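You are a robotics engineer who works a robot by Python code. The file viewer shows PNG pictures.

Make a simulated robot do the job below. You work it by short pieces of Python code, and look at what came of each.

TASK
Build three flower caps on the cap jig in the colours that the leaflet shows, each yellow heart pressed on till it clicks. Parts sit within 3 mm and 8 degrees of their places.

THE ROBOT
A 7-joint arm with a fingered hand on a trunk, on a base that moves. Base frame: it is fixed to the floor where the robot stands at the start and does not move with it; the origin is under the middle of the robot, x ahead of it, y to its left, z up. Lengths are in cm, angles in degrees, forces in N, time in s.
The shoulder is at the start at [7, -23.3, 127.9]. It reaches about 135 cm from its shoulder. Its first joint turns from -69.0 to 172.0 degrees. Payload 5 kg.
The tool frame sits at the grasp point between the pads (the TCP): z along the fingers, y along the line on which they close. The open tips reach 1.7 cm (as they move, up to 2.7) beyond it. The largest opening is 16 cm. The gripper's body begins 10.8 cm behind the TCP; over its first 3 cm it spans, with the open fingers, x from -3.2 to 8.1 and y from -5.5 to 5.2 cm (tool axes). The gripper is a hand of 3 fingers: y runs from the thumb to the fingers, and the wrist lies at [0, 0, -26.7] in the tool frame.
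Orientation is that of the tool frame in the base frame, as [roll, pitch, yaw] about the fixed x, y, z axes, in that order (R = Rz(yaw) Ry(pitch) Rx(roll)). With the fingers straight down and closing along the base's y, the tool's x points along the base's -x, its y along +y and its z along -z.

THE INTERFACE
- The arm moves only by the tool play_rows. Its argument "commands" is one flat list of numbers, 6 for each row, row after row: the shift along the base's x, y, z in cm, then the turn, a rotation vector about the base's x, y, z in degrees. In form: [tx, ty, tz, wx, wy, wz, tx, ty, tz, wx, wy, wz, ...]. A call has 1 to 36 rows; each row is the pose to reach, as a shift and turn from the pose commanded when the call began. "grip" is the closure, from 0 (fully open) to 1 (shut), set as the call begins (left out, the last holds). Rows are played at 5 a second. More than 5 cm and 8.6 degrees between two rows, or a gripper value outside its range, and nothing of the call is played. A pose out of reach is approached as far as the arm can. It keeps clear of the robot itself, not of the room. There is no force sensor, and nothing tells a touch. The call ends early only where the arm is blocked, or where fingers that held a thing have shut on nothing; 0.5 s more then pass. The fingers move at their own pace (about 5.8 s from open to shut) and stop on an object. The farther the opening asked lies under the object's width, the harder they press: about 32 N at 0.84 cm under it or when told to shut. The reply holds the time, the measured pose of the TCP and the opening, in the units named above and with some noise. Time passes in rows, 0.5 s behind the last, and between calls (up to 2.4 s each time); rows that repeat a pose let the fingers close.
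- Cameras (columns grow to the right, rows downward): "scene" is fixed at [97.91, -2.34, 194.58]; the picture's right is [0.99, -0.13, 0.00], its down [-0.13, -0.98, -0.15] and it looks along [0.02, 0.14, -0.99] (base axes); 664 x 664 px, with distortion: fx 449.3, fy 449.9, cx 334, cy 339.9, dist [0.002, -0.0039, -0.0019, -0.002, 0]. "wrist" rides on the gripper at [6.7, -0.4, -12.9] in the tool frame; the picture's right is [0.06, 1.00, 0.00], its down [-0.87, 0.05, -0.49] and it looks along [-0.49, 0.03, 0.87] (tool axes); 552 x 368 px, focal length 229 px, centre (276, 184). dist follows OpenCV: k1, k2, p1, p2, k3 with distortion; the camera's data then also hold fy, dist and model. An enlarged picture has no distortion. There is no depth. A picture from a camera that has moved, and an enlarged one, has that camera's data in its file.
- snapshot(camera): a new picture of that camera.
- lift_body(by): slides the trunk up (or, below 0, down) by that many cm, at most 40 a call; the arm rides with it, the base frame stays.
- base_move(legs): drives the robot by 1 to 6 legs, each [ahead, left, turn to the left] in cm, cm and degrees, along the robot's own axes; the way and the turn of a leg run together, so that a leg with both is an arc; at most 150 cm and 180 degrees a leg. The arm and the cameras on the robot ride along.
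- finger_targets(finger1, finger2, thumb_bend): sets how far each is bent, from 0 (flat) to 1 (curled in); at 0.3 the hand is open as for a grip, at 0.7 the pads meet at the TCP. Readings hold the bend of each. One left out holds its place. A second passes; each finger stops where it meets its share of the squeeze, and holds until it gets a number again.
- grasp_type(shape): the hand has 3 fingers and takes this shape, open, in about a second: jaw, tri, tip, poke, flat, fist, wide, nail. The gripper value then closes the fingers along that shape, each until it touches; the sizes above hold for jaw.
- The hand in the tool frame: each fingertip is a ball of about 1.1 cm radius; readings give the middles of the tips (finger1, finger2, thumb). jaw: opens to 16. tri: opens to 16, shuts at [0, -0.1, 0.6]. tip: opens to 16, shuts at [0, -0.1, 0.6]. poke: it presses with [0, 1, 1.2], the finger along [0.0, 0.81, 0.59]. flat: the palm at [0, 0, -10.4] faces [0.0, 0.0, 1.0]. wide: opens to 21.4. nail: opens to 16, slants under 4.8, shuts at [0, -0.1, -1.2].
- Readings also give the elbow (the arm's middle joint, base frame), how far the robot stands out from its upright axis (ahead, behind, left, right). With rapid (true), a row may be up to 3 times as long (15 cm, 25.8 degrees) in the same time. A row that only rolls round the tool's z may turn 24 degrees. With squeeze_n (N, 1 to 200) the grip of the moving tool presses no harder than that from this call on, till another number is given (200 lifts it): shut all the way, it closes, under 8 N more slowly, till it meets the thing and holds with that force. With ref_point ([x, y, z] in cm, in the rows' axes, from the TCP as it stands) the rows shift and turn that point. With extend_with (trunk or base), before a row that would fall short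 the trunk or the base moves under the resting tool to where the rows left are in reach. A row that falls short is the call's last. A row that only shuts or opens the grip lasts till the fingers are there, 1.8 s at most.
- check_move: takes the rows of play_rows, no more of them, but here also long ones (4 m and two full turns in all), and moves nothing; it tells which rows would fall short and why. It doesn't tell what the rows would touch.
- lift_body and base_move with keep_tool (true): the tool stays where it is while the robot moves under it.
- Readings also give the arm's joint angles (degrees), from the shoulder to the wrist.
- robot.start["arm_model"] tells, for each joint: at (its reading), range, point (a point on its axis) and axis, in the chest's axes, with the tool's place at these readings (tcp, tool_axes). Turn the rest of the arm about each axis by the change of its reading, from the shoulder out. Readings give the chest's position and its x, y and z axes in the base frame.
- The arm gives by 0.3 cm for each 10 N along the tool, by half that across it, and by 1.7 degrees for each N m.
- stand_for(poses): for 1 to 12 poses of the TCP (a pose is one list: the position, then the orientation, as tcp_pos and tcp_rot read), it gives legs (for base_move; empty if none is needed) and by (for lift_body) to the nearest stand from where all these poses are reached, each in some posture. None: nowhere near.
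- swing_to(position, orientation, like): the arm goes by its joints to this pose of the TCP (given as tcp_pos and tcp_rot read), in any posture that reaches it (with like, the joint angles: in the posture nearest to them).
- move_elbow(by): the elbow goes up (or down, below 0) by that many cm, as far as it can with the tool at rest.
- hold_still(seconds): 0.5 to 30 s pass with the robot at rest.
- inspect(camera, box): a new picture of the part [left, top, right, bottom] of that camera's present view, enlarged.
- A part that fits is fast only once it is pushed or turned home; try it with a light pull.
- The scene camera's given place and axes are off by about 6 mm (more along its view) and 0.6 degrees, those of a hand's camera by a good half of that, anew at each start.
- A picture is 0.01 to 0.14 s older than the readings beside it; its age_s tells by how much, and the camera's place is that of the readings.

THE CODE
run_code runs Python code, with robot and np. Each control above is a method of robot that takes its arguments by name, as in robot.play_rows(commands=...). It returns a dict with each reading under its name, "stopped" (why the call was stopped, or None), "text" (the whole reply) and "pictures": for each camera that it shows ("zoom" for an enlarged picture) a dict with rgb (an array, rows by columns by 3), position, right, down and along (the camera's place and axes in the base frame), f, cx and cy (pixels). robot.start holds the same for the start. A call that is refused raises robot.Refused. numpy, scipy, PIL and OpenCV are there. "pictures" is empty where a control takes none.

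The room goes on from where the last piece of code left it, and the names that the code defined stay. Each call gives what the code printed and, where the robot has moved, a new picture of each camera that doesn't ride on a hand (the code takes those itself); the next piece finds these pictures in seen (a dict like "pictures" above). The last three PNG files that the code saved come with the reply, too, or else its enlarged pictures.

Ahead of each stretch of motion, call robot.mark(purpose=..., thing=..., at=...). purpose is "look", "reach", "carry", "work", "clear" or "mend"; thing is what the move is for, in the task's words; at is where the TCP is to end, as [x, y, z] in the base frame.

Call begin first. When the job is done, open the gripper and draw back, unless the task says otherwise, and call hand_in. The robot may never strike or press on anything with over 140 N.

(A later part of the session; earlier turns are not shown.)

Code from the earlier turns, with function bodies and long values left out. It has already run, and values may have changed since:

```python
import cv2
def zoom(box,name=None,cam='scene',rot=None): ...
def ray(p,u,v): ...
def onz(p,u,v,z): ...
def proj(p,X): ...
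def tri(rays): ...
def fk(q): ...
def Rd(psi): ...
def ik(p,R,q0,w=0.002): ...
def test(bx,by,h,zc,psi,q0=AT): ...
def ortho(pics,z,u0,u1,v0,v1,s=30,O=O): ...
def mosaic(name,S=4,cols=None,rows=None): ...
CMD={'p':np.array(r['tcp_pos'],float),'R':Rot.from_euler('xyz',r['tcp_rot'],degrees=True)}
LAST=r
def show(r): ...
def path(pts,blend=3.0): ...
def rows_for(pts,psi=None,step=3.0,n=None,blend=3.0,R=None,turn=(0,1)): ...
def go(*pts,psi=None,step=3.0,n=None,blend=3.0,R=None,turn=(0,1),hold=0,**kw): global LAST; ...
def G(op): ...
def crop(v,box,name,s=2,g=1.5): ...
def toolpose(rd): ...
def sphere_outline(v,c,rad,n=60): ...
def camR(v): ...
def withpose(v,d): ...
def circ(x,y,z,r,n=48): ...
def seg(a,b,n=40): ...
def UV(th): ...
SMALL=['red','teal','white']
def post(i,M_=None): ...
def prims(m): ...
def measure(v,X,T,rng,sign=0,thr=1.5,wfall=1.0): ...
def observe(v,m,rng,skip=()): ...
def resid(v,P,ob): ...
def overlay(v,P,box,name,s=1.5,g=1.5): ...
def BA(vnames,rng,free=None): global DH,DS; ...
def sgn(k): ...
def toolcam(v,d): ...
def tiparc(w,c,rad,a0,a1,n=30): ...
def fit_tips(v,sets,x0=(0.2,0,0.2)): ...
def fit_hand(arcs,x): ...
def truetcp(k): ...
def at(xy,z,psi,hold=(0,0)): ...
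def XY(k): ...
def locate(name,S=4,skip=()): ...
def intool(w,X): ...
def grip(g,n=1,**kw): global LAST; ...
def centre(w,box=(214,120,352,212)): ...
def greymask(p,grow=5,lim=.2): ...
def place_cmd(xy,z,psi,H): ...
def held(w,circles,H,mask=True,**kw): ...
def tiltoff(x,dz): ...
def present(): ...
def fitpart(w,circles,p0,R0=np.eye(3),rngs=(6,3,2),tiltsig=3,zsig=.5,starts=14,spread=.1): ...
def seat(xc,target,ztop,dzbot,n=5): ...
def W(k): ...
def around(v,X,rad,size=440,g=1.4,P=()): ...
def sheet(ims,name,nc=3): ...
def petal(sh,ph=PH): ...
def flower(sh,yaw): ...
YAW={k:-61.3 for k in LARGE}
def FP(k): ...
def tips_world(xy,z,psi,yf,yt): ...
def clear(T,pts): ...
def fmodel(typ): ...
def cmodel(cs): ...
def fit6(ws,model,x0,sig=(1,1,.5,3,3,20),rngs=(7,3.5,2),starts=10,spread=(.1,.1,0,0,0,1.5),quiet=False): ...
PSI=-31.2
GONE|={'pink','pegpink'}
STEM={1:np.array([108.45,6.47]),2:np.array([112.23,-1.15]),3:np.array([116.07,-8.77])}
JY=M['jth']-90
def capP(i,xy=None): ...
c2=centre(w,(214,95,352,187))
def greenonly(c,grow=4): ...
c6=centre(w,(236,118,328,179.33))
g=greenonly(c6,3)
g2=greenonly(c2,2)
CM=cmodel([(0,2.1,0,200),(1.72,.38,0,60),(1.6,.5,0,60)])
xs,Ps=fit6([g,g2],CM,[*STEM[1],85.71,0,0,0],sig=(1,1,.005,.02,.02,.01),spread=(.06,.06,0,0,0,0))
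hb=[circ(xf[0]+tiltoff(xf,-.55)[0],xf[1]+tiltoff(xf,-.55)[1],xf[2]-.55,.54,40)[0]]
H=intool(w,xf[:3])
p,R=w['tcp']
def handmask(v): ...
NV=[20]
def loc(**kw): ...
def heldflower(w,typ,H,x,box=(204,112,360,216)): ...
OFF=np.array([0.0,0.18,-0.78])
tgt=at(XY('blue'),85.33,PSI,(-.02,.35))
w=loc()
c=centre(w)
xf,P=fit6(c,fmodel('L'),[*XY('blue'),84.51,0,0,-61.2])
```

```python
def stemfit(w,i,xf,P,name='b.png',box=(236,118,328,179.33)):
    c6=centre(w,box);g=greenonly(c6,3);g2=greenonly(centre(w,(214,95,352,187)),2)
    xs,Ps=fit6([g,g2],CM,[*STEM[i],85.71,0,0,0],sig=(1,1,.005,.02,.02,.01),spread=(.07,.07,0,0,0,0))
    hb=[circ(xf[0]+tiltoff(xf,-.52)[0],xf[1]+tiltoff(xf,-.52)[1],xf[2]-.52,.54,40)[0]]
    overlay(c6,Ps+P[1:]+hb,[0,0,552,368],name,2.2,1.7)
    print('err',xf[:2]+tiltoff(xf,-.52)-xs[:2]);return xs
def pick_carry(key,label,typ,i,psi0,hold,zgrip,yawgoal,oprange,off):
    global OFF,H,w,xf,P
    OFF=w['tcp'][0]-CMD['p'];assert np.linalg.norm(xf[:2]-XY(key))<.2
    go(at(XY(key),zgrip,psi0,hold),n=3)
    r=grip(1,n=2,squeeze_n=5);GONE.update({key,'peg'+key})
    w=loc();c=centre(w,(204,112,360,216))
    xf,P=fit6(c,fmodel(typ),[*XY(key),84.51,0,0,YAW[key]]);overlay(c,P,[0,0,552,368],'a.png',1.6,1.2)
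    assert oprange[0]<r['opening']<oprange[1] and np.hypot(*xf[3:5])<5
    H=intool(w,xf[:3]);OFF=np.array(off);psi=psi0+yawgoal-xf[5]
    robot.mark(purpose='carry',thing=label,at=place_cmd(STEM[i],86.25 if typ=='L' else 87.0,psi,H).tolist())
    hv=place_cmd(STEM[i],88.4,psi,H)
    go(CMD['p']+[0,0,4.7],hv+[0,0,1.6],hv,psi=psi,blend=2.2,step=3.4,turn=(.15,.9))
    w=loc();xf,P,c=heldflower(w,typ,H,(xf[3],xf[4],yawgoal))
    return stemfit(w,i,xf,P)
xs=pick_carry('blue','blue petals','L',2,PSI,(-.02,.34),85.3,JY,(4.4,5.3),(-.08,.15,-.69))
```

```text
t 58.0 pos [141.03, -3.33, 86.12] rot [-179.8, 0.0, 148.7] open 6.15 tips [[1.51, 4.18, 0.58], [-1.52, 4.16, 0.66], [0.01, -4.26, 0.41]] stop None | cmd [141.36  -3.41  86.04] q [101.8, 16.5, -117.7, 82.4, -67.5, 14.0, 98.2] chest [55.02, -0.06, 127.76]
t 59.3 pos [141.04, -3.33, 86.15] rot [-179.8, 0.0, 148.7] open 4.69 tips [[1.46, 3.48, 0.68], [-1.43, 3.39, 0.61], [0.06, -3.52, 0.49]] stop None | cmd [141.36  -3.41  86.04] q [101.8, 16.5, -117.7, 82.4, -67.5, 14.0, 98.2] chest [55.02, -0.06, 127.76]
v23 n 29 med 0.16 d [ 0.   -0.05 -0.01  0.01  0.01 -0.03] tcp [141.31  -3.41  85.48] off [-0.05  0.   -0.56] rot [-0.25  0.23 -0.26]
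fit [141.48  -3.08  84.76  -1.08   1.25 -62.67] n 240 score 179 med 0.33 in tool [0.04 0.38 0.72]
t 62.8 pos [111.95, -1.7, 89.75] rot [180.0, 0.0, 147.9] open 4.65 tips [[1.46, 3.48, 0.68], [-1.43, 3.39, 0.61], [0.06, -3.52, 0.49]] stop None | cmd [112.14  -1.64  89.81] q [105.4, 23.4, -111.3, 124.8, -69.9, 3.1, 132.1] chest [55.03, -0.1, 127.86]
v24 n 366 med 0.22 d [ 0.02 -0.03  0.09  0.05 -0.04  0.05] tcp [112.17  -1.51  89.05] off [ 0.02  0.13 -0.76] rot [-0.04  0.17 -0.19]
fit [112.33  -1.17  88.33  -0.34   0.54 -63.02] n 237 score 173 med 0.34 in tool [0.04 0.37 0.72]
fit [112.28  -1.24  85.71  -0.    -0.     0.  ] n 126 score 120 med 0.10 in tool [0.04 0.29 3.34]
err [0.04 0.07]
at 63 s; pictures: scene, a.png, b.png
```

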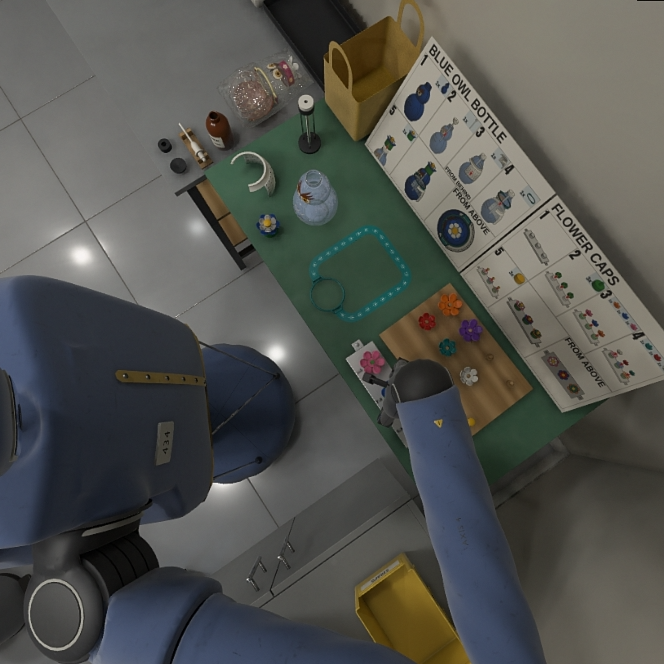

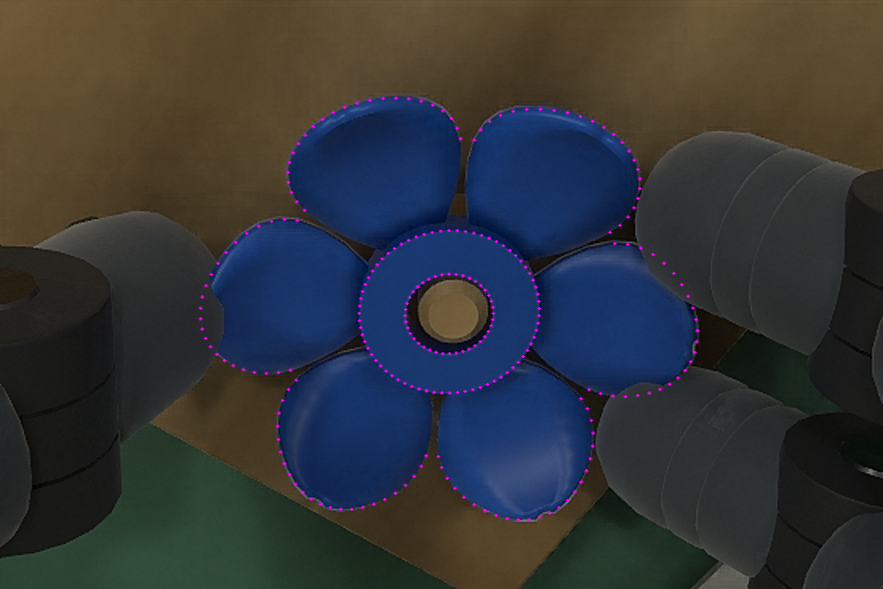

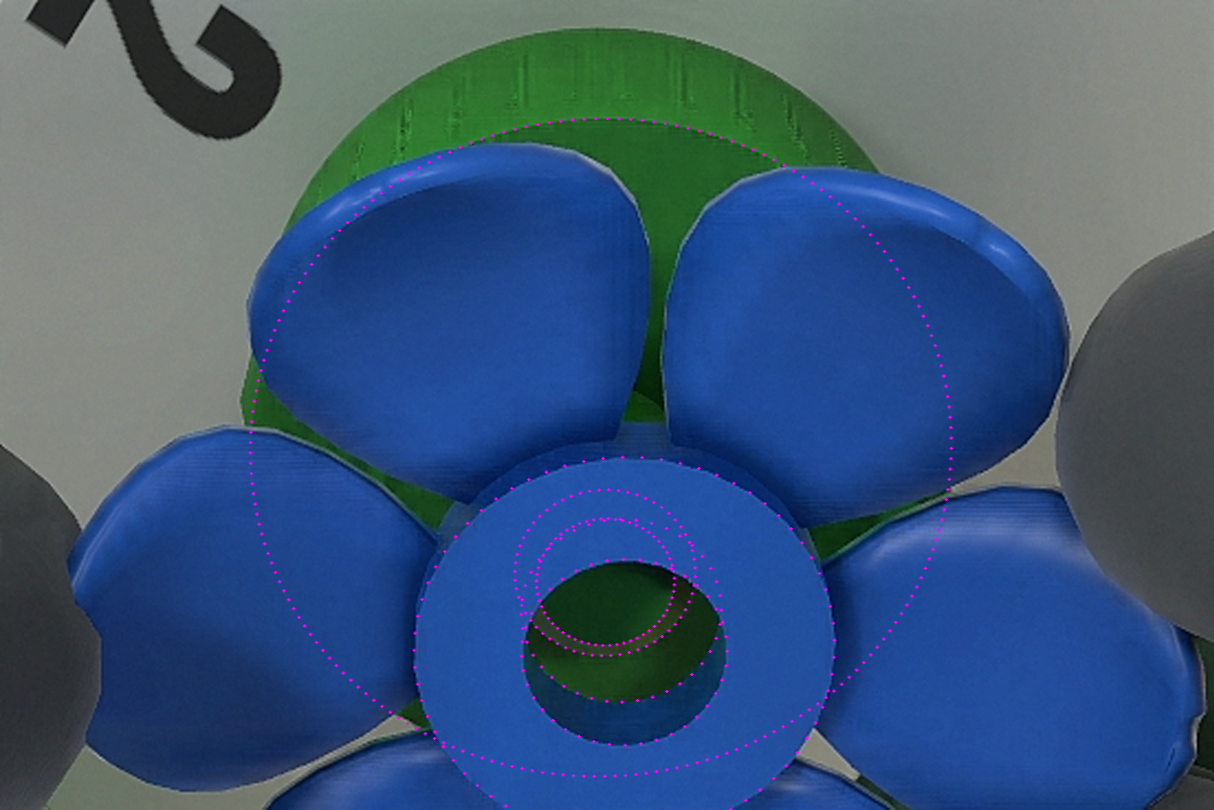

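```python
def put(label,typ,i,ztop,yawgoal,op):
    global H,w,xf,P
    H=intool(w,xf[:3]);STEM[i]=xs[:2].copy()
    seat(xf,xs,ztop,-.52,n=6)
    w=loc();xf,P,c=heldflower(w,typ,H,(xf[3],xf[4],yawgoal));overlay(c,P,[0,0,552,368],'b.png',1.6,1.2)
    assert xf[2]<ztop+.25 and np.hypot(*xf[3:5])<5
    robot.mark(purpose='clear',thing=label,at=(CMD['p']+[0,0,4]).tolist())
    grip(G(op))
    w=loc();c=centre(w,(204,112,360,216));xf,P=fit6(c,fmodel(typ),[xf[0],xf[1],86.2 if typ=='L' else 86.7,0,0,yawgoal]);overlay(c,P,[0,0,552,368],'b.png',1.6,1.2)
def approach(key,label,typ,psi,hold,zgrip,off,rise=4.2,**kw):
    global OFF,w,xf,P
    OFF=np.array(off);tgt=at(XY(key),zgrip,psi,hold)
    robot.mark(purpose='reach',thing=label,at=tgt.tolist())
    go(CMD['p']+[0,0,rise],tgt+[0,0,4.6],tgt+[0,0,2.0],psi=psi,blend=2.2,step=3.8,turn=(.1,.95),**kw)
    w=loc();c=centre(w)
    xf,P=fit6(c,fmodel(typ),[*XY(key),84.51,0,0,YAW[key]])
    overlay(w,present()+P,[0,0,2208,1472],'a.png',.55)
put('blue petals','L',2,86.22,JY,6.3)
approach('or','orange petals','L',PSI,(-.02,.34),85.3,(-.03,.2,-.74))
```

```text
t 64.2 pos [112.06, -1.62, 87.78] rot [180.0, -0.1, 148.1] open 4.65 tips [[1.46, 3.48, 0.68], [-1.43, 3.39, 0.61], [0.06, -3.52, 0.49]] stop None | cmd [112.1   -1.71  87.71] q [103.8, 23.2, -112.1, 124.2, -69.5, 1.3, 131.6] chest [55.02, -0.09, 127.86]
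v25 n 289 med 0.31 d [ 0.01 -0.16  0.08  0.14  0.01 -0.09] tcp [112.14  -1.5   87.1 ] off [ 0.04  0.2  -0.6 ] rot [-0.06  0.21 -0.22]
fit [112.3   -1.17  86.38  -0.41   0.68 -63.07] n 226 score 162 med 0.37 in tool [0.04 0.37 0.72]
t 65.3 pos [111.9, -1.7, 87.87] rot [-180.0, 0.1, 147.9] open 6.2 tips [[1.48, 4.17, 0.51], [-1.42, 4.18, 0.62], [0.01, -4.38, 0.56]] stop None | cmd [112.1   -1.71  87.71] q [103.8, 23.3, -112.1, 124.3, -69.5, 1.2, 131.6] chest [55.01, -0.09, 127.86]
v26 n 293 med 0.32 d [ 0.08 -0.12  0.08  0.06 -0.   -0.16] tcp [112.15  -1.59  87.06] off [ 0.05  0.12 -0.65] rot [-0.02  0.17 -0.2 ]
fit [112.28  -1.26  86.23   0.44  -0.07 -63.25] n 240 score 171 med 0.38 in tool [0.06 0.35 0.83]
t 68.4 pos [129.52, 17.71, 88.13] rot [-180.0, 0.0, 149.0] open 6.19 tips [[1.48, 4.17, 0.51], [-1.42, 4.18, 0.62], [0.01, -4.38, 0.56]] stop None | cmd [129.59  17.71  88.04] q [102.2, 2.4, -112.0, 87.8, -69.1, 12.7, 117.1] chest [54.97, 0.12, 127.81]
v27 n 393 med 0.19 d [ 0.25 -0.06 -0.09 -0.   -0.06  0.24] tcp [129.65  17.88  87.39] off [ 0.06  0.17 -0.65] rot [-0.11  0.03 -0.11]
fit [129.76  18.18  84.47  -0.21   0.03 -61.27] n 238 score 178 med 0.37 in tool [0.06 0.32 2.91]
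at 68 s; pictures: scene, b.png, a.png
```

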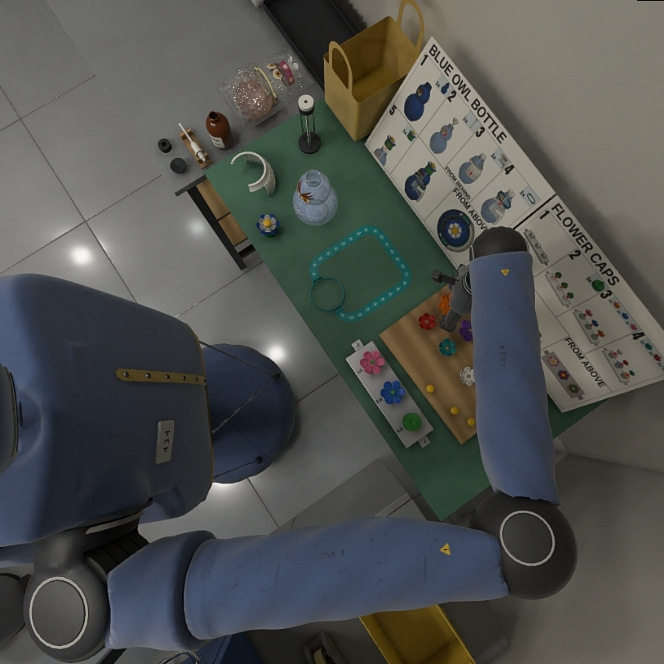

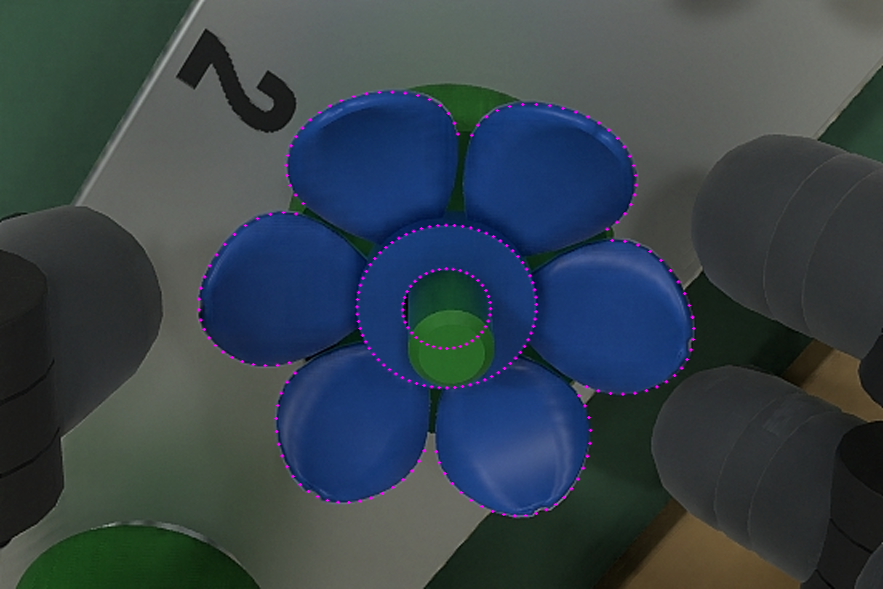

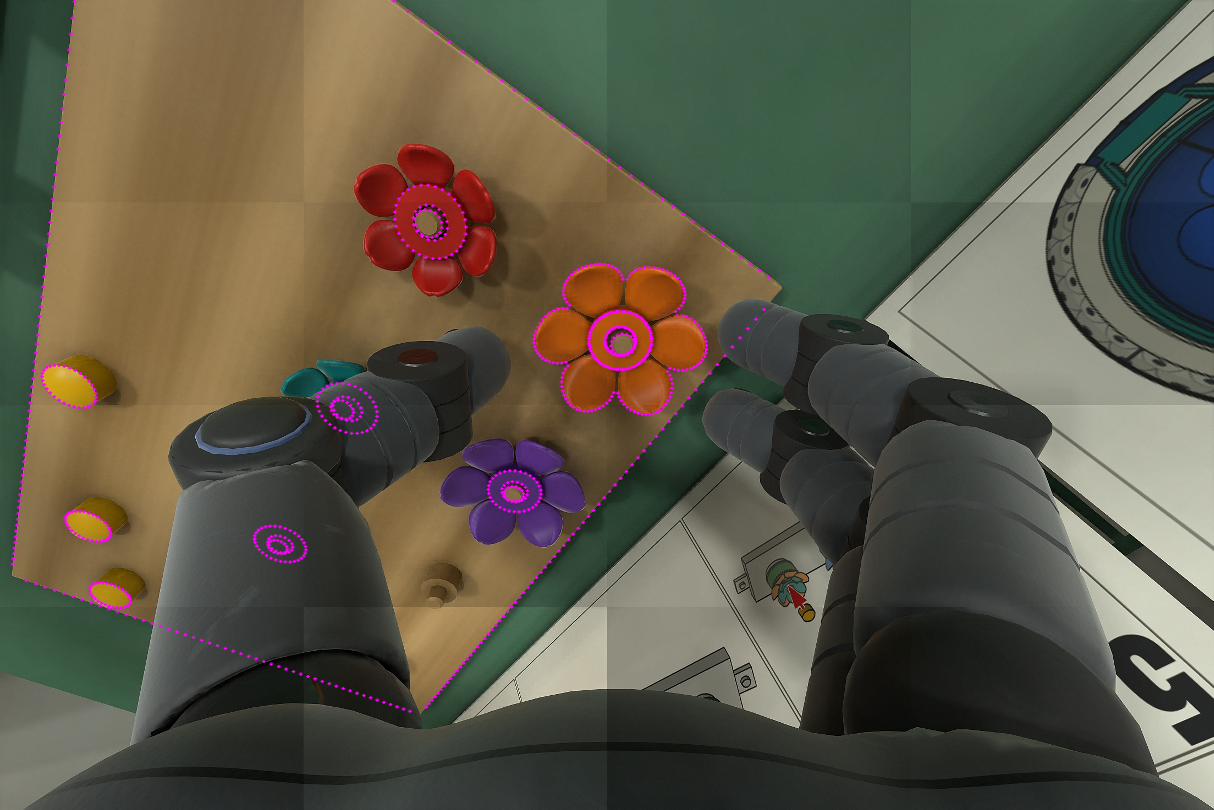

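```python
STEM[3]=np.array([116.1,-8.85])
xs=pick_carry('or','orange petals','L',3,PSI,(0,.34),85.3,JY,(4.4,5.3),(.02,.13,-.76))
```

```text
t 69.3 pos [129.29, 17.83, 86.0] rot [-180.0, 0.0, 149.0] open 6.19 tips [[1.48, 4.17, 0.51], [-1.42, 4.18, 0.62], [0.01, -4.38, 0.56]] stop None | cmd [129.52  17.72  85.95] q [100.7, 2.2, -112.6, 87.3, -68.5, 11.5, 117.0] chest [54.99, 0.11, 127.82]
t 70.6 pos [129.28, 17.85, 86.02] rot [-180.0, 0.0, 149.0] open 4.7 tips [[1.46, 3.53, 0.65], [-1.56, 3.51, 0.68], [-0.06, -3.4, 0.5]] stop None | cmd [129.52  17.72  85.95] q [100.7, 2.2, -112.5, 87.3, -68.5, 11.4, 117.0] chest [54.98, 0.11, 127.82]
v28 n 269 med 0.14 d [ 0.01 -0.2   0.03  0.02 -0.02 -0.  ] tcp [129.51  17.89  85.26] off [-0.01  0.16 -0.69] rot [-0.07  0.11  0.16]
fit [129.75  18.19  84.61  -1.31   0.95 -60.91] n 240 score 173 med 0.37 in tool [-0.05  0.39  0.65]
t 74.1 pos [115.65, -9.3, 89.91] rot [-179.9, 0.2, 146.6] open 4.67 tips [[1.54, 3.39, 0.68], [-1.52, 3.49, 0.56], [-0.04, -3.48, 0.51]] stop None | cmd [115.82  -9.27  89.81] q [106.6, 31.5, -113.8, 123.5, -70.1, 3.5, 123.9] chest [54.98, -0.14, 127.89]
v29 n 233 med 0.27 d [-0.05 -0.13  0.1   0.09 -0.   -0.08] tcp [115.81  -9.11  89.23] off [-0.01  0.16 -0.58] rot [-0.16  0.15  0.12]
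fit [116.06  -8.85  88.56  -1.69  -0.13 -63.1 ] n 240 score 179 med 0.31 in tool [-0.06  0.36  0.67]
fit [116.06  -8.77  85.71  -0.    -0.     0.  ] n 116 score 111 med 0.07 in tool [-0.02  0.44  3.52]
err [-0.   -0.09]
at 74 s; pictures: scene, a.png, b.png
```

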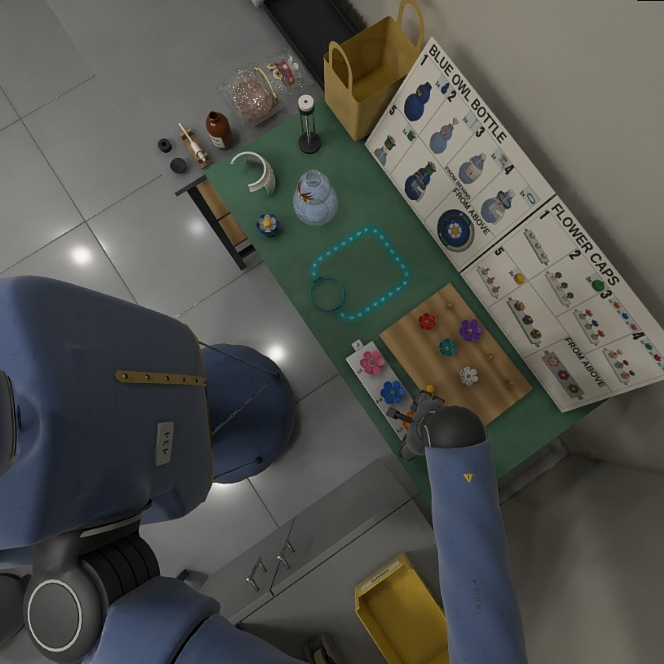

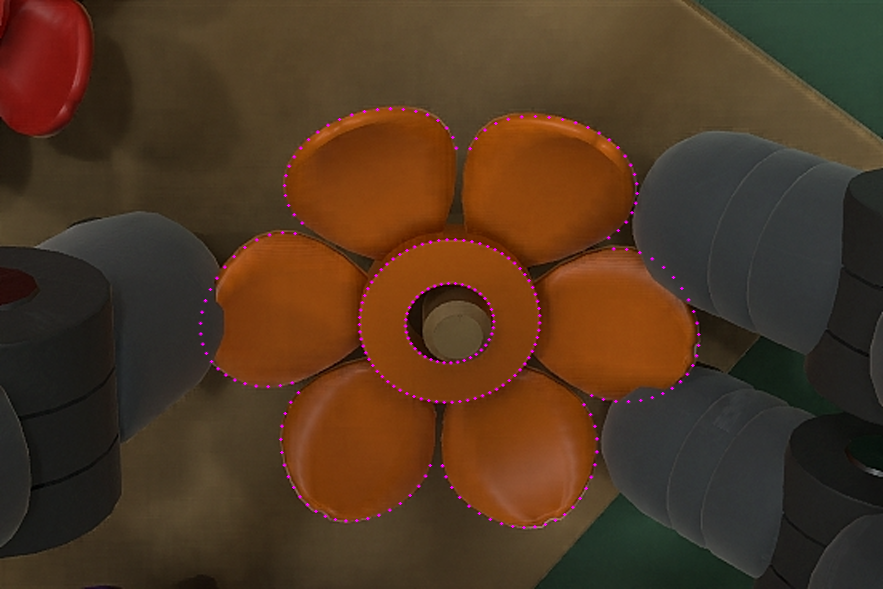

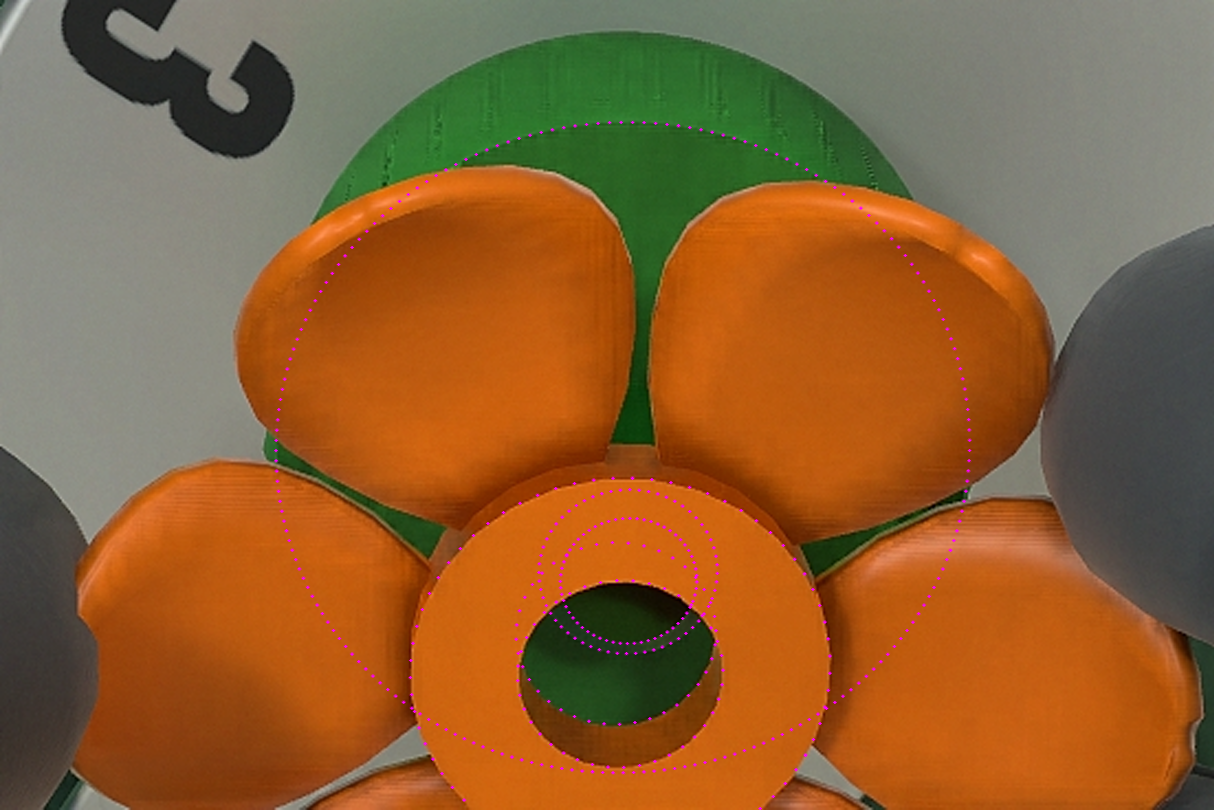

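```python
put('orange petals','L',3,86.22,JY,6.3)
PS=-1.2
OFF=np.array([-.02,.18,-.72]);tgt=at(XY('white'),85.46,PS,(0,.36))
robot.mark(purpose='reach',thing='white petals',at=tgt.tolist())
go(CMD['p']+[0,0,4.2],tgt+[0,0,4.6],tgt+[0,0,2.0],psi=PS,blend=2.2,step=3.2,turn=(.15,.95))
w=loc();c=centre(w)
xf,P=fit6(c,fmodel('S'),[*XY('white'),84.51,0,0,YAW['white']])
overlay(w,present()+P,[0,0,2208,1472],'a.png',.55)
for k in SMALL:
    pts=np.vstack([FP(j) for j in ['pur']+SMALL if j!=k]);print(k,clear(tips_world(XY(k),84.8,PS,3.85,4.7),pts))
```

```text
t 75.8 pos [115.64, -9.13, 87.62] rot [180.0, 0.2, 146.6] open 4.67 tips [[1.52, 3.44, 0.61], [-1.52, 3.49, 0.56], [-0.04, -3.48, 0.51]] stop None | cmd [115.83  -9.18  87.47] q [105.1, 31.0, -115.1, 122.9, -68.9, 1.5, 123.6] chest [54.98, -0.18, 127.73]
v30 n 203 med 0.31 d [-0.07 -0.2  -0.    0.17 -0.04  0.05] tcp [115.77  -9.09  86.87] off [-0.06  0.09 -0.6 ] rot [-0.14  0.15  0.12]
fit [116.01  -8.83  86.26  -0.64   0.52 -63.13] n 227 score 156 med 0.40 in tool [-0.06  0.35  0.61]
t 76.9 pos [115.53, -9.14, 87.52] rot [-179.9, 0.2, 146.6] open 6.26 tips [[1.51, 4.17, 0.55], [-1.46, 4.28, 0.61], [0.01, -4.29, 0.53]] stop None | cmd [115.83  -9.18  87.47] q [105.1, 30.9, -115.2, 122.9, -68.9, 1.5, 123.6] chest [55.01, -0.18, 127.73]
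v31 n 216 med 0.28 d [-0.07 -0.07  0.04  0.07 -0.02  0.01] tcp [115.77  -9.06  86.76] off [-0.06  0.12 -0.71] rot [-0.2   0.18  0.08]
fit [116.02  -8.85  86.25   0.27   0.1  -61.69] n 238 score 166 med 0.41 in tool [-0.1   0.32  0.51]
t 79.4 pos [131.12, -0.28, 88.39] rot [-179.9, 0.1, 178.6] open 6.27 tips [[1.51, 4.17, 0.55], [-1.46, 4.28, 0.61], [0.01, -4.29, 0.53]] stop None | cmd [131.42  -0.32  88.18] q [105.3, 18.1, -116.9, 98.2, -66.4, 10.9, 81.1] chest [55.14, 0.01, 127.89]
v32 n 341 med 0.15 d [-0.17 -0.02  0.13  0.06  0.01  0.04] tcp [131.38  -0.11  87.52] off [-0.04  0.2  -0.66] rot [-0.16 -0.02 -0.23]
fit [131.38   0.22  84.57  -0.01   0.3  -31.22] n 253 score 200 med 0.26 in tool [0.   0.34 2.95]
red [9.01, 7.54, 1.22]
teal [0.85, 0.77, 1.56]
white [1.36, 3.47, 9.47]
at 79 s; pictures: scene, b.png, a.png
```

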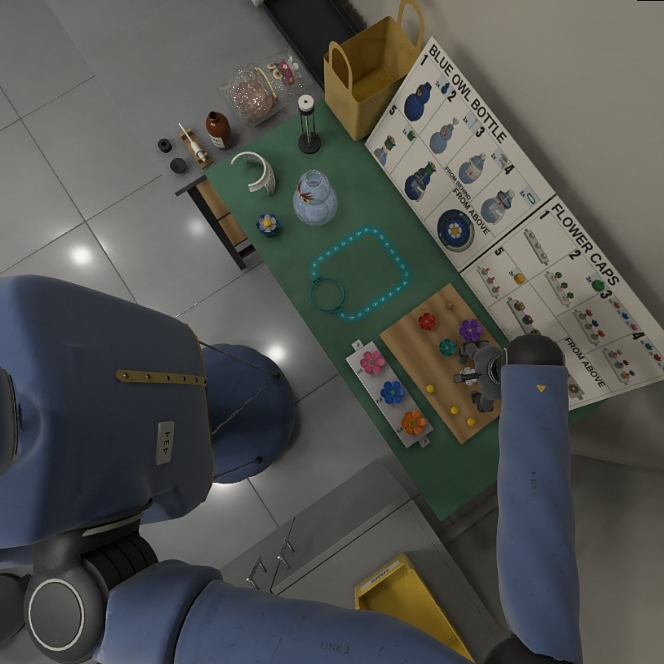

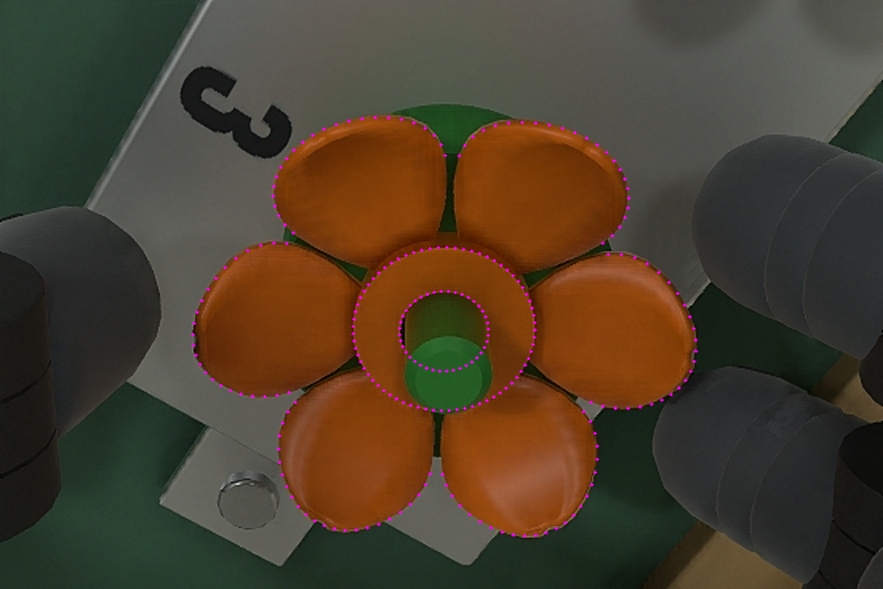

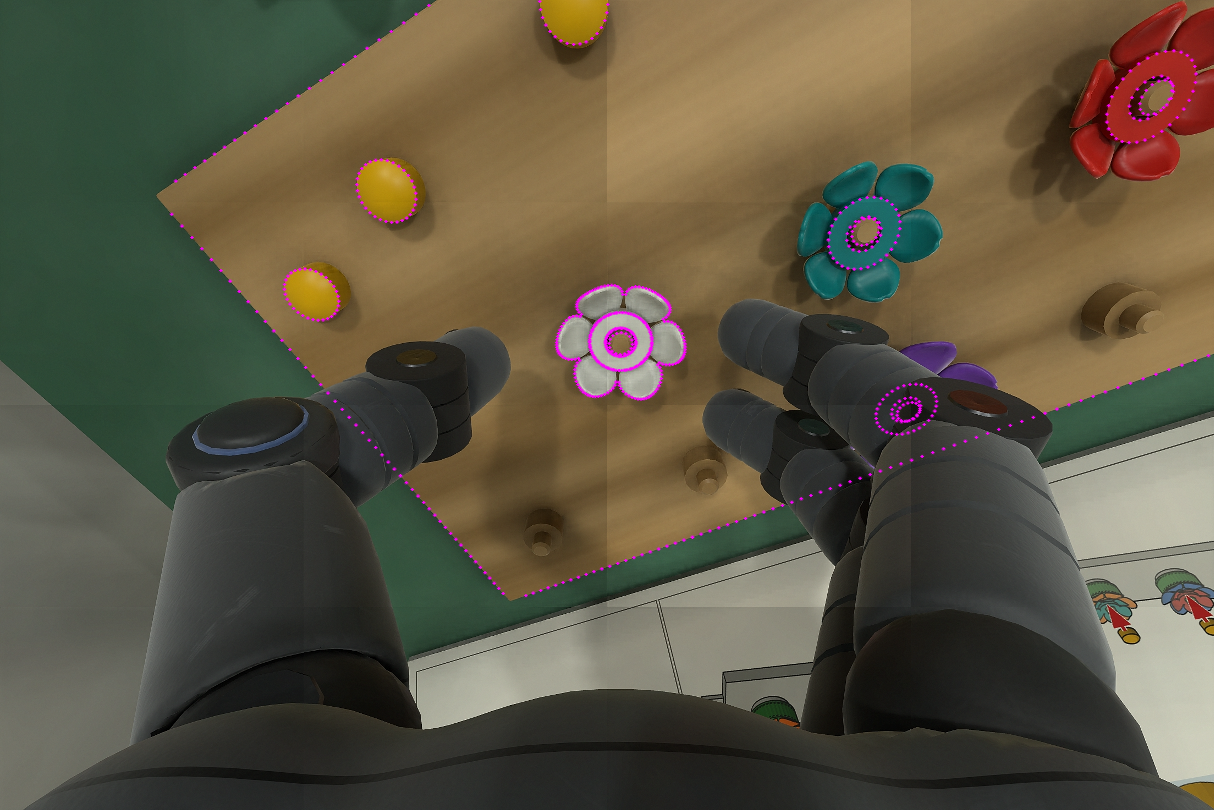

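```python
def pick_carry(key,label,typ,i,psi0,hold,zgrip,yawgoal,oprange,off,**kw):
    global OFF,H,w,xf,P
    OFF=w['tcp'][0]-CMD['p'];assert np.linalg.norm(xf[:2]-XY(key))<.2
    go(at(XY(key),zgrip,psi0,hold),n=3,**kw)
    r=grip(1,n=2,squeeze_n=5);GONE.update({key,'peg'+key})
    w=loc();c=centre(w)
    xf,P=fit6(c,fmodel(typ),[*XY(key),84.51,0,0,YAW[key]]);overlay(c,P,[0,0,552,368],'a.png',1.8,1.2)
    assert oprange[0]<r['opening']<oprange[1] and np.hypot(*xf[3:5])<5
    H=intool(w,xf[:3]);OFF=np.array(off);psi=psi0+yawgoal-xf[5]
    robot.mark(purpose='carry',thing=label,at=place_cmd(STEM[i],87.3,psi,H).tolist())
    hv=place_cmd(STEM[i],88.35,psi,H)
    go(CMD['p']+[0,0,4.9],hv+[0,0,1.6],hv,psi=psi,blend=2.2,step=3.2,turn=(.15,.9))
    w=loc();xf,P,c=heldflower(w,typ,H,(xf[3],xf[4],yawgoal),box=(214,120,352,212))
    return stemfit(w,i,xf,P)
xs=pick_carry('white','white petals','S',1,PS,(0,.35),85.42,JY+30,(3.0,3.9),(-.06,.2,-.66),grip=G(4.7))
```

```text
t 80.5 pos [131.32, -0.3, 85.99] rot [-180.0, 0.1, 178.6] open 4.81 tips [[1.46, 3.51, 0.6], [-1.51, 3.47, 0.58], [-0.03, -3.65, 0.55]] stop None | cmd [131.43  -0.33  86.08] q [103.6, 18.0, -117.3, 97.6, -65.6, 9.4, 80.8] chest [55.13, 0.03, 127.89]
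t 81.6 pos [131.33, -0.3, 86.01] rot [-180.0, 0.2, 178.6] open 3.22 tips [[1.57, 2.76, 0.69], [-1.55, 2.68, 0.66], [-0.04, -2.76, 0.49]] stop None | cmd [131.43  -0.33  86.08] q [103.6, 18.0, -117.3, 97.6, -65.6, 9.4, 80.8] chest [55.13, 0.03, 127.89]
v33 n 213 med 0.14 d [ 0.07 -0.1   0.05  0.06  0.04 -0.02] tcp [131.42  -0.14  85.32] off [-0.01  0.19 -0.76] rot [-0.1  -0.15 -0.27]
fit [131.43   0.15  84.56  -1.76  -0.1  -31.1 ] n 238 score 172 med 0.30 in tool [-0.    0.29  0.76]
t 84.9 pos [108.26, 5.92, 89.86] rot [179.7, 0.1, 176.6] open 3.09 tips [[1.57, 2.76, 0.69], [-1.55, 2.68, 0.66], [-0.04, -2.76, 0.49]] stop None | cmd [108.52   5.87  89.77] q [106.1, 14.5, -110.5, 124.7, -67.9, 3.3, 112.4] chest [54.87, -0.04, 127.86]
v34 n 252 med 0.28 d [-0.04 -0.04 -0.03  0.01  0.01 -0.04] tcp [108.51   6.01  89.08] off [-0.01  0.14 -0.7 ] rot [ 0.23 -0.09 -0.1 ]
fit [108.54   6.29  88.27  -1.89  -0.24 -33.07] n 238 score 170 med 0.33 in tool [-0.01  0.28  0.81]
fit [108.49   6.42  85.71   0.    -0.    -0.  ] n 29 score 23 med 0.09 in tool [0.05 0.39 3.37]
err [ 0.05 -0.14]
at 85 s; pictures: scene, a.png, b.png
```

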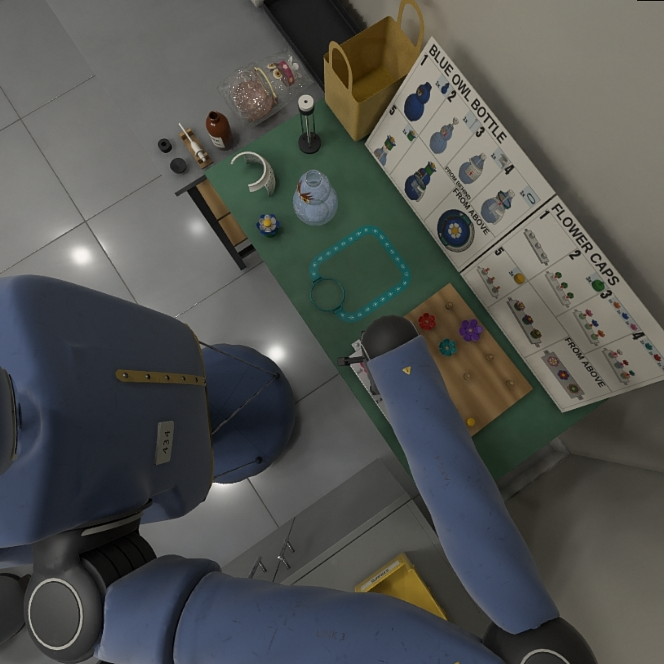

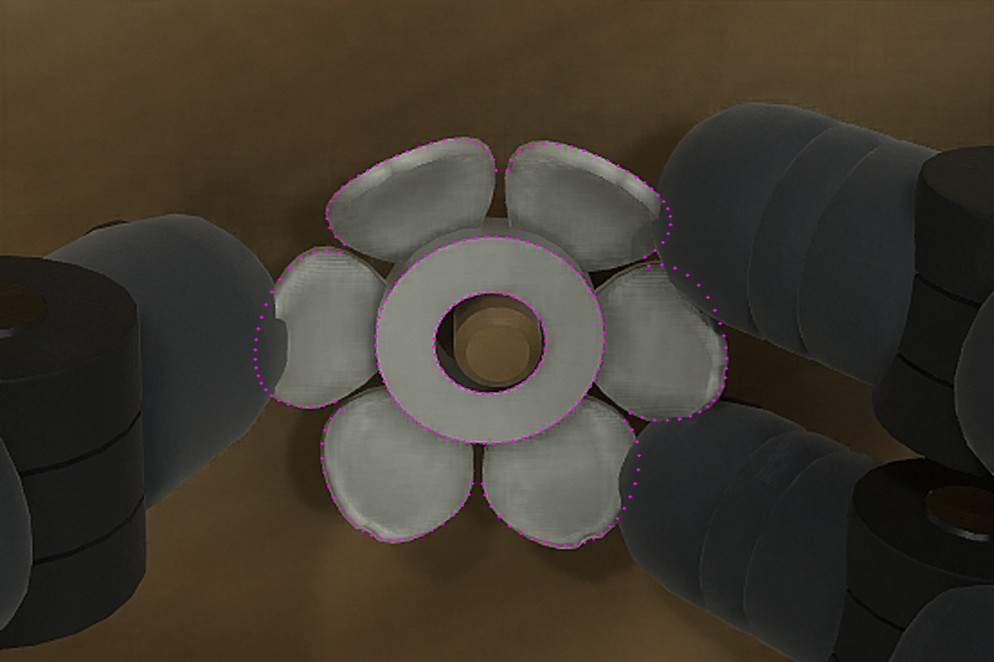

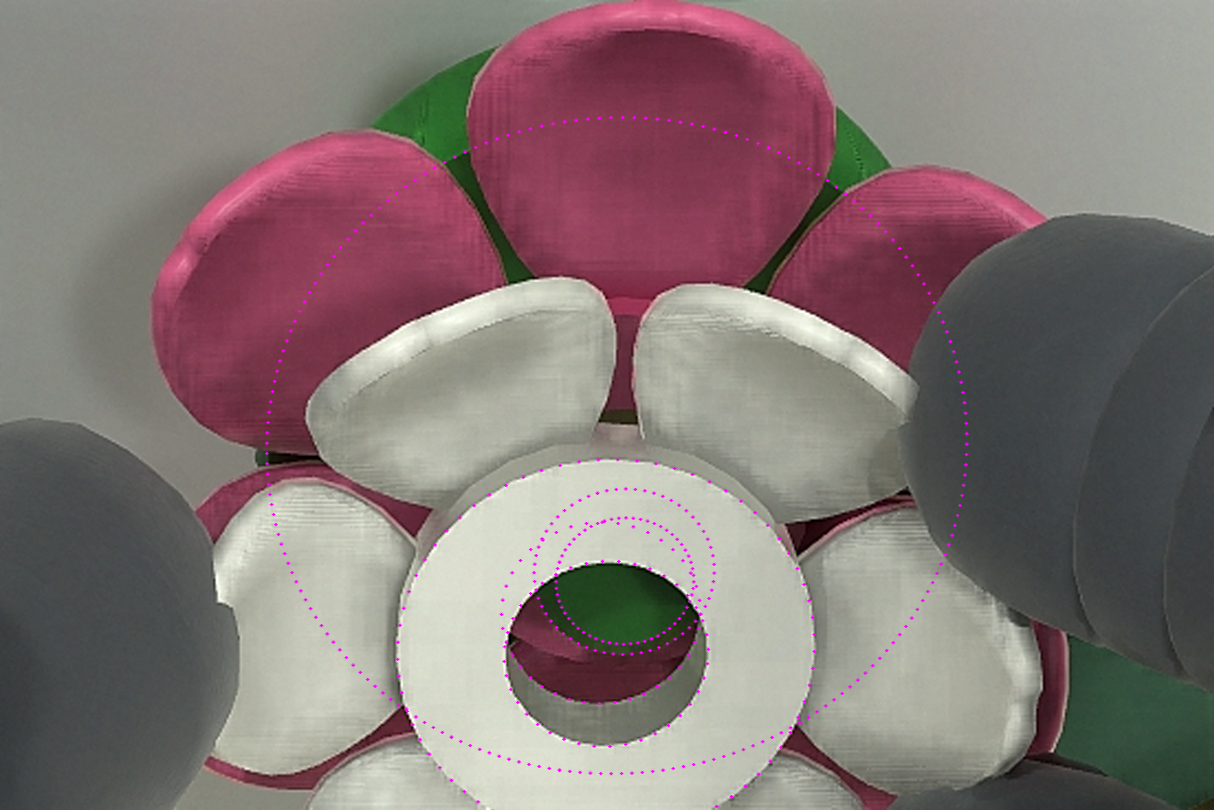

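```python
def put(label,typ,i,ztop,yawgoal,op):
    global H,w,xf,P
    H=intool(w,xf[:3]);STEM[i]=xs[:2].copy()
    e=np.r_[xf[:2]+tiltoff(xf,-.52)-xs[:2],0];p0=CMD['p'].copy();assert np.linalg.norm(e)<.4
    go(p0-e+[0,0,-.15],p0-e+[0,0,ztop-xf[2]],n=5,blend=.1)
    w=loc();xf,P,c=heldflower(w,typ,H,(xf[3],xf[4],yawgoal),box=(214,120,352,212));overlay(c,P,[0,0,552,368],'c.png',1.6,1.2)
    assert xf[2]<ztop+.25 and np.hypot(*xf[3:5])<5
    robot.mark(purpose='clear',thing=label,at=(CMD['p']+[0,0,3]).tolist())
    grip(G(op))
    w=loc();c=centre(w,(204,112,360,216));xf,P=fit6(c,fmodel(typ),[xf[0],xf[1],86.74,0,0,yawgoal],spread=(.1,.1,.1,0,0,3));overlay(c,P,[0,0,552,368],'b.png',1.8,1.2)
put('white petals','S',1,87.38,JY+30,4.7)
```

```text
t 86.0 pos [108.32, 6.22, 89.14] rot [179.7, 0.0, 176.6] open 3.11 tips [[1.57, 2.76, 0.69], [-1.55, 2.68, 0.66], [-0.04, -2.76, 0.49]] stop None | cmd [108.47   6.01  88.88] q [105.4, 14.2, -110.8, 124.4, -67.8, 2.7, 112.4] chest [54.84, -0.03, 127.86]
v35 n 230 med 0.30 d [-0.01 -0.1   0.1   0.11  0.03  0.01] tcp [108.41   6.28  88.39] off [-0.07  0.27 -0.49] rot [ 0.22 -0.04 -0.14]
fit [108.43   6.56  87.6   -1.84  -0.15 -33.14] n 239 score 169 med 0.33 in tool [-0.01  0.28  0.8 ]
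t 87.4 pos [108.2, 6.03, 89.11] rot [179.7, 0.0, 176.6] open 4.64 tips [[1.45, 3.48, 0.54], [-1.51, 3.52, 0.7], [-0.09, -3.55, 0.56]] stop None | cmd [108.47   6.01  88.88] q [105.4, 14.2, -110.8, 124.4, -67.8, 2.6, 112.3] chest [54.86, -0.03, 127.86]
v36 n 263 med 0.34 d [ 0.02 -0.08  0.05  0.13  0.05  0.1 ] tcp [108.43   6.28  88.29] off [-0.05  0.28 -0.59] rot [ 0.17 -0.07 -0.12]
fit [108.4    6.38  86.79   0.14   0.17 -33.82] n 241 score 184 med 0.27 in tool [0.04 0.09 1.5 ]
at 87 s; pictures: scene, c.png, b.png
```

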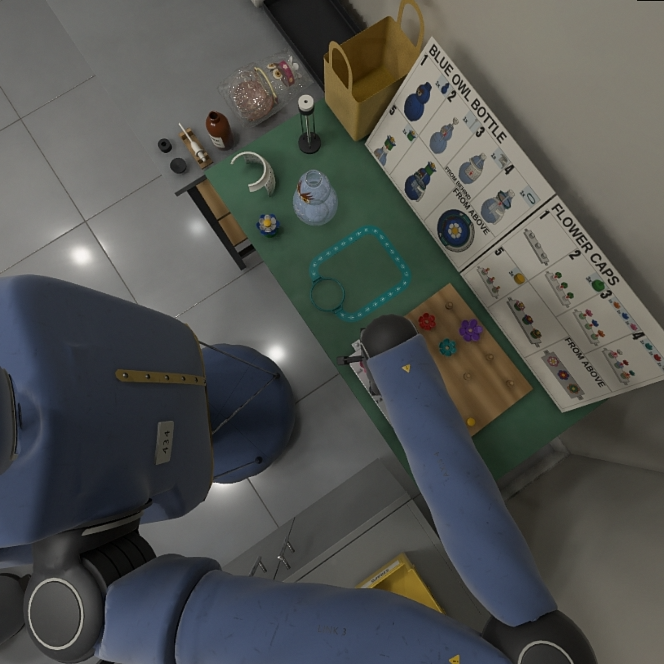

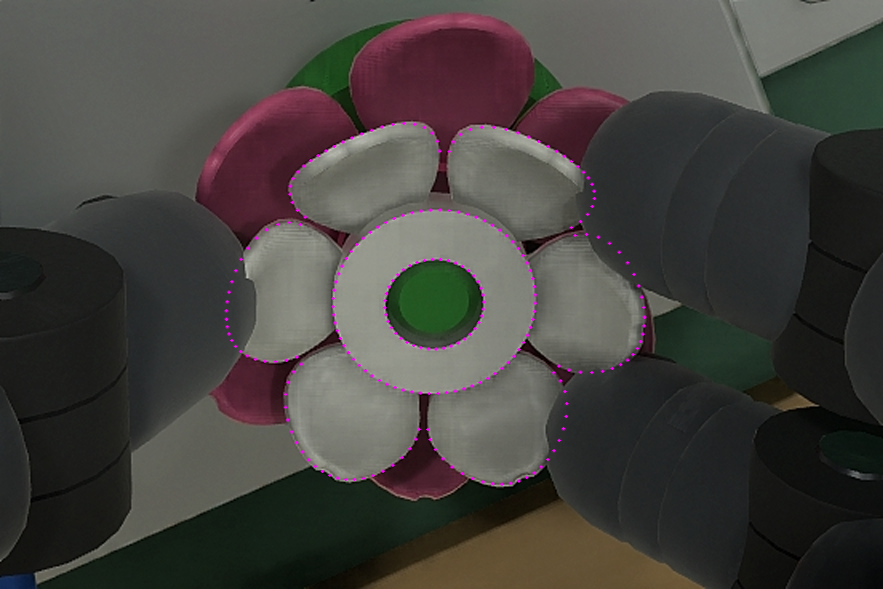

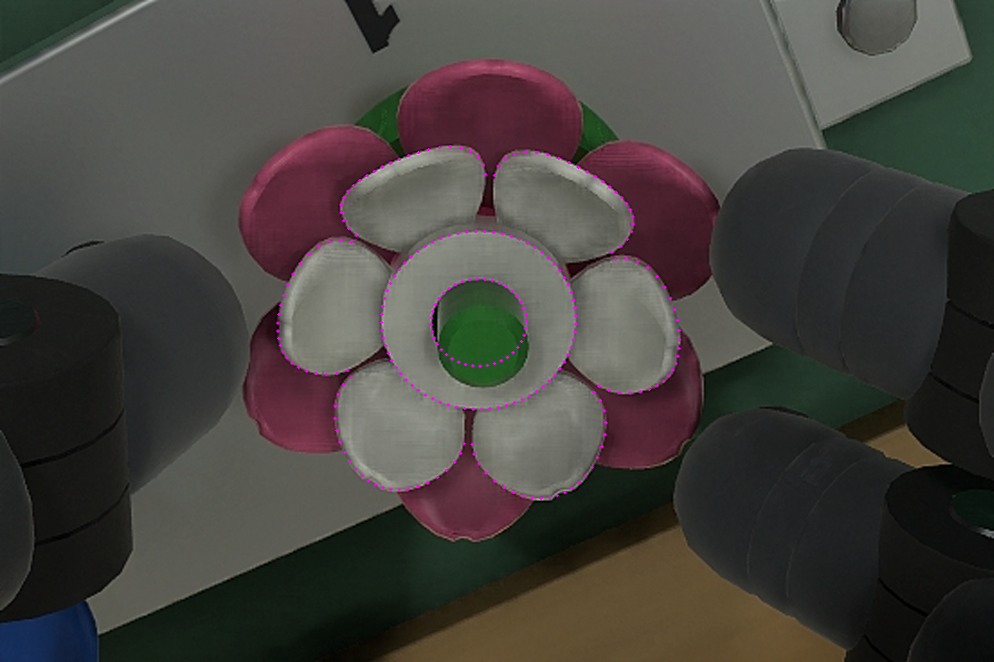

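```python
approach('red','red petals','S',PS,(0,.32),85.48,(-.03,.18,-.68),rise=3.2)
xs=pick_carry('red','red petals','S',2,PS,(0,.32),85.48,JY+30,(2.95,3.9),(0,.17,-.68))
```

```text
t 89.6 pos [123.34, 14.45, 88.19] rot [180.0, 0.0, 179.0] open 4.63 tips [[1.5, 3.39, 0.52], [-1.44, 3.42, 0.76], [-0.09, -3.55, 0.56]] stop None | cmd [123.47  14.22  88.16] q [104.1, 6.3, -112.6, 99.6, -67.1, 10.1, 94.3] chest [55.05, 0.16, 127.89]
v37 n 317 med 0.13 d [ 0.09 -0.1   0.03  0.03  0.03 -0.01] tcp [123.51  14.52  87.49] off [ 0.04  0.3  -0.67] rot [-0.06  0.12  0.15]
fit [123.46  14.72  84.49   0.09  -0.17 -31.19] n 254 score 209 med 0.26 in tool [0.05 0.2  2.99]
t 90.5 pos [123.21, 14.03, 86.14] rot [180.0, 0.0, 179.0] open 4.63 tips [[1.5, 3.39, 0.52], [-1.44, 3.42, 0.76], [-0.09, -3.55, 0.56]] stop None | cmd [123.41  14.09  86.15] q [102.6, 6.4, -113.3, 99.4, -66.5, 8.6, 94.1] chest [55.06, 0.18, 127.89]
t 91.7 pos [123.2, 14.01, 86.17] rot [180.0, 0.0, 179.0] open 3.34 tips [[1.47, 2.82, 0.59], [-1.53, 2.67, 0.56], [0.06, -2.68, 0.47]] stop None | cmd [123.41  14.09  86.15] q [102.6, 6.4, -113.3, 99.4, -66.5, 8.6, 94.1] chest [55.05, 0.18, 127.88]
v38 n 204 med 0.14 d [-0.1  -0.14  0.14  0.02 -0.04  0.  ] tcp [123.38  14.26  85.43] off [-0.03  0.17 -0.72] rot [0.   0.02 0.13]
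fit [123.44  14.67  84.58  -2.19  -0.07 -30.98] n 238 score 188 med 0.25 in tool [-0.05  0.4   0.86]
t 94.5 pos [111.82, -1.81, 90.13] rot [-180.0, 0.1, 176.7] open 3.25 tips [[1.47, 2.82, 0.59], [-1.52, 2.83, 0.72], [0.06, -2.68, 0.47]] stop None | cmd [112.2   -1.81  89.89] q [107.1, 23.0, -113.0, 125.1, -68.3, 3.5, 103.7] chest [54.95, 0.01, 127.87]
v39 n 241 med 0.25 d [ 0.03 -0.06  0.02  0.09  0.13 -0.08] tcp [112.12  -1.66  89.25] off [-0.08  0.15 -0.64] rot [-0.25  0.03  0.15]
fit [112.18  -1.3   88.39  -2.86   0.31 -33.34] n 232 score 180 med 0.25 in tool [-0.03  0.37  0.86]
fit [112.29  -1.21  85.71  -0.    -0.     0.  ] n 34 score 30 med 0.12 in tool [-0.15  0.47  3.54]
err [-0.12 -0.11]
at 95 s; pictures: scene, a.png, b.png
```

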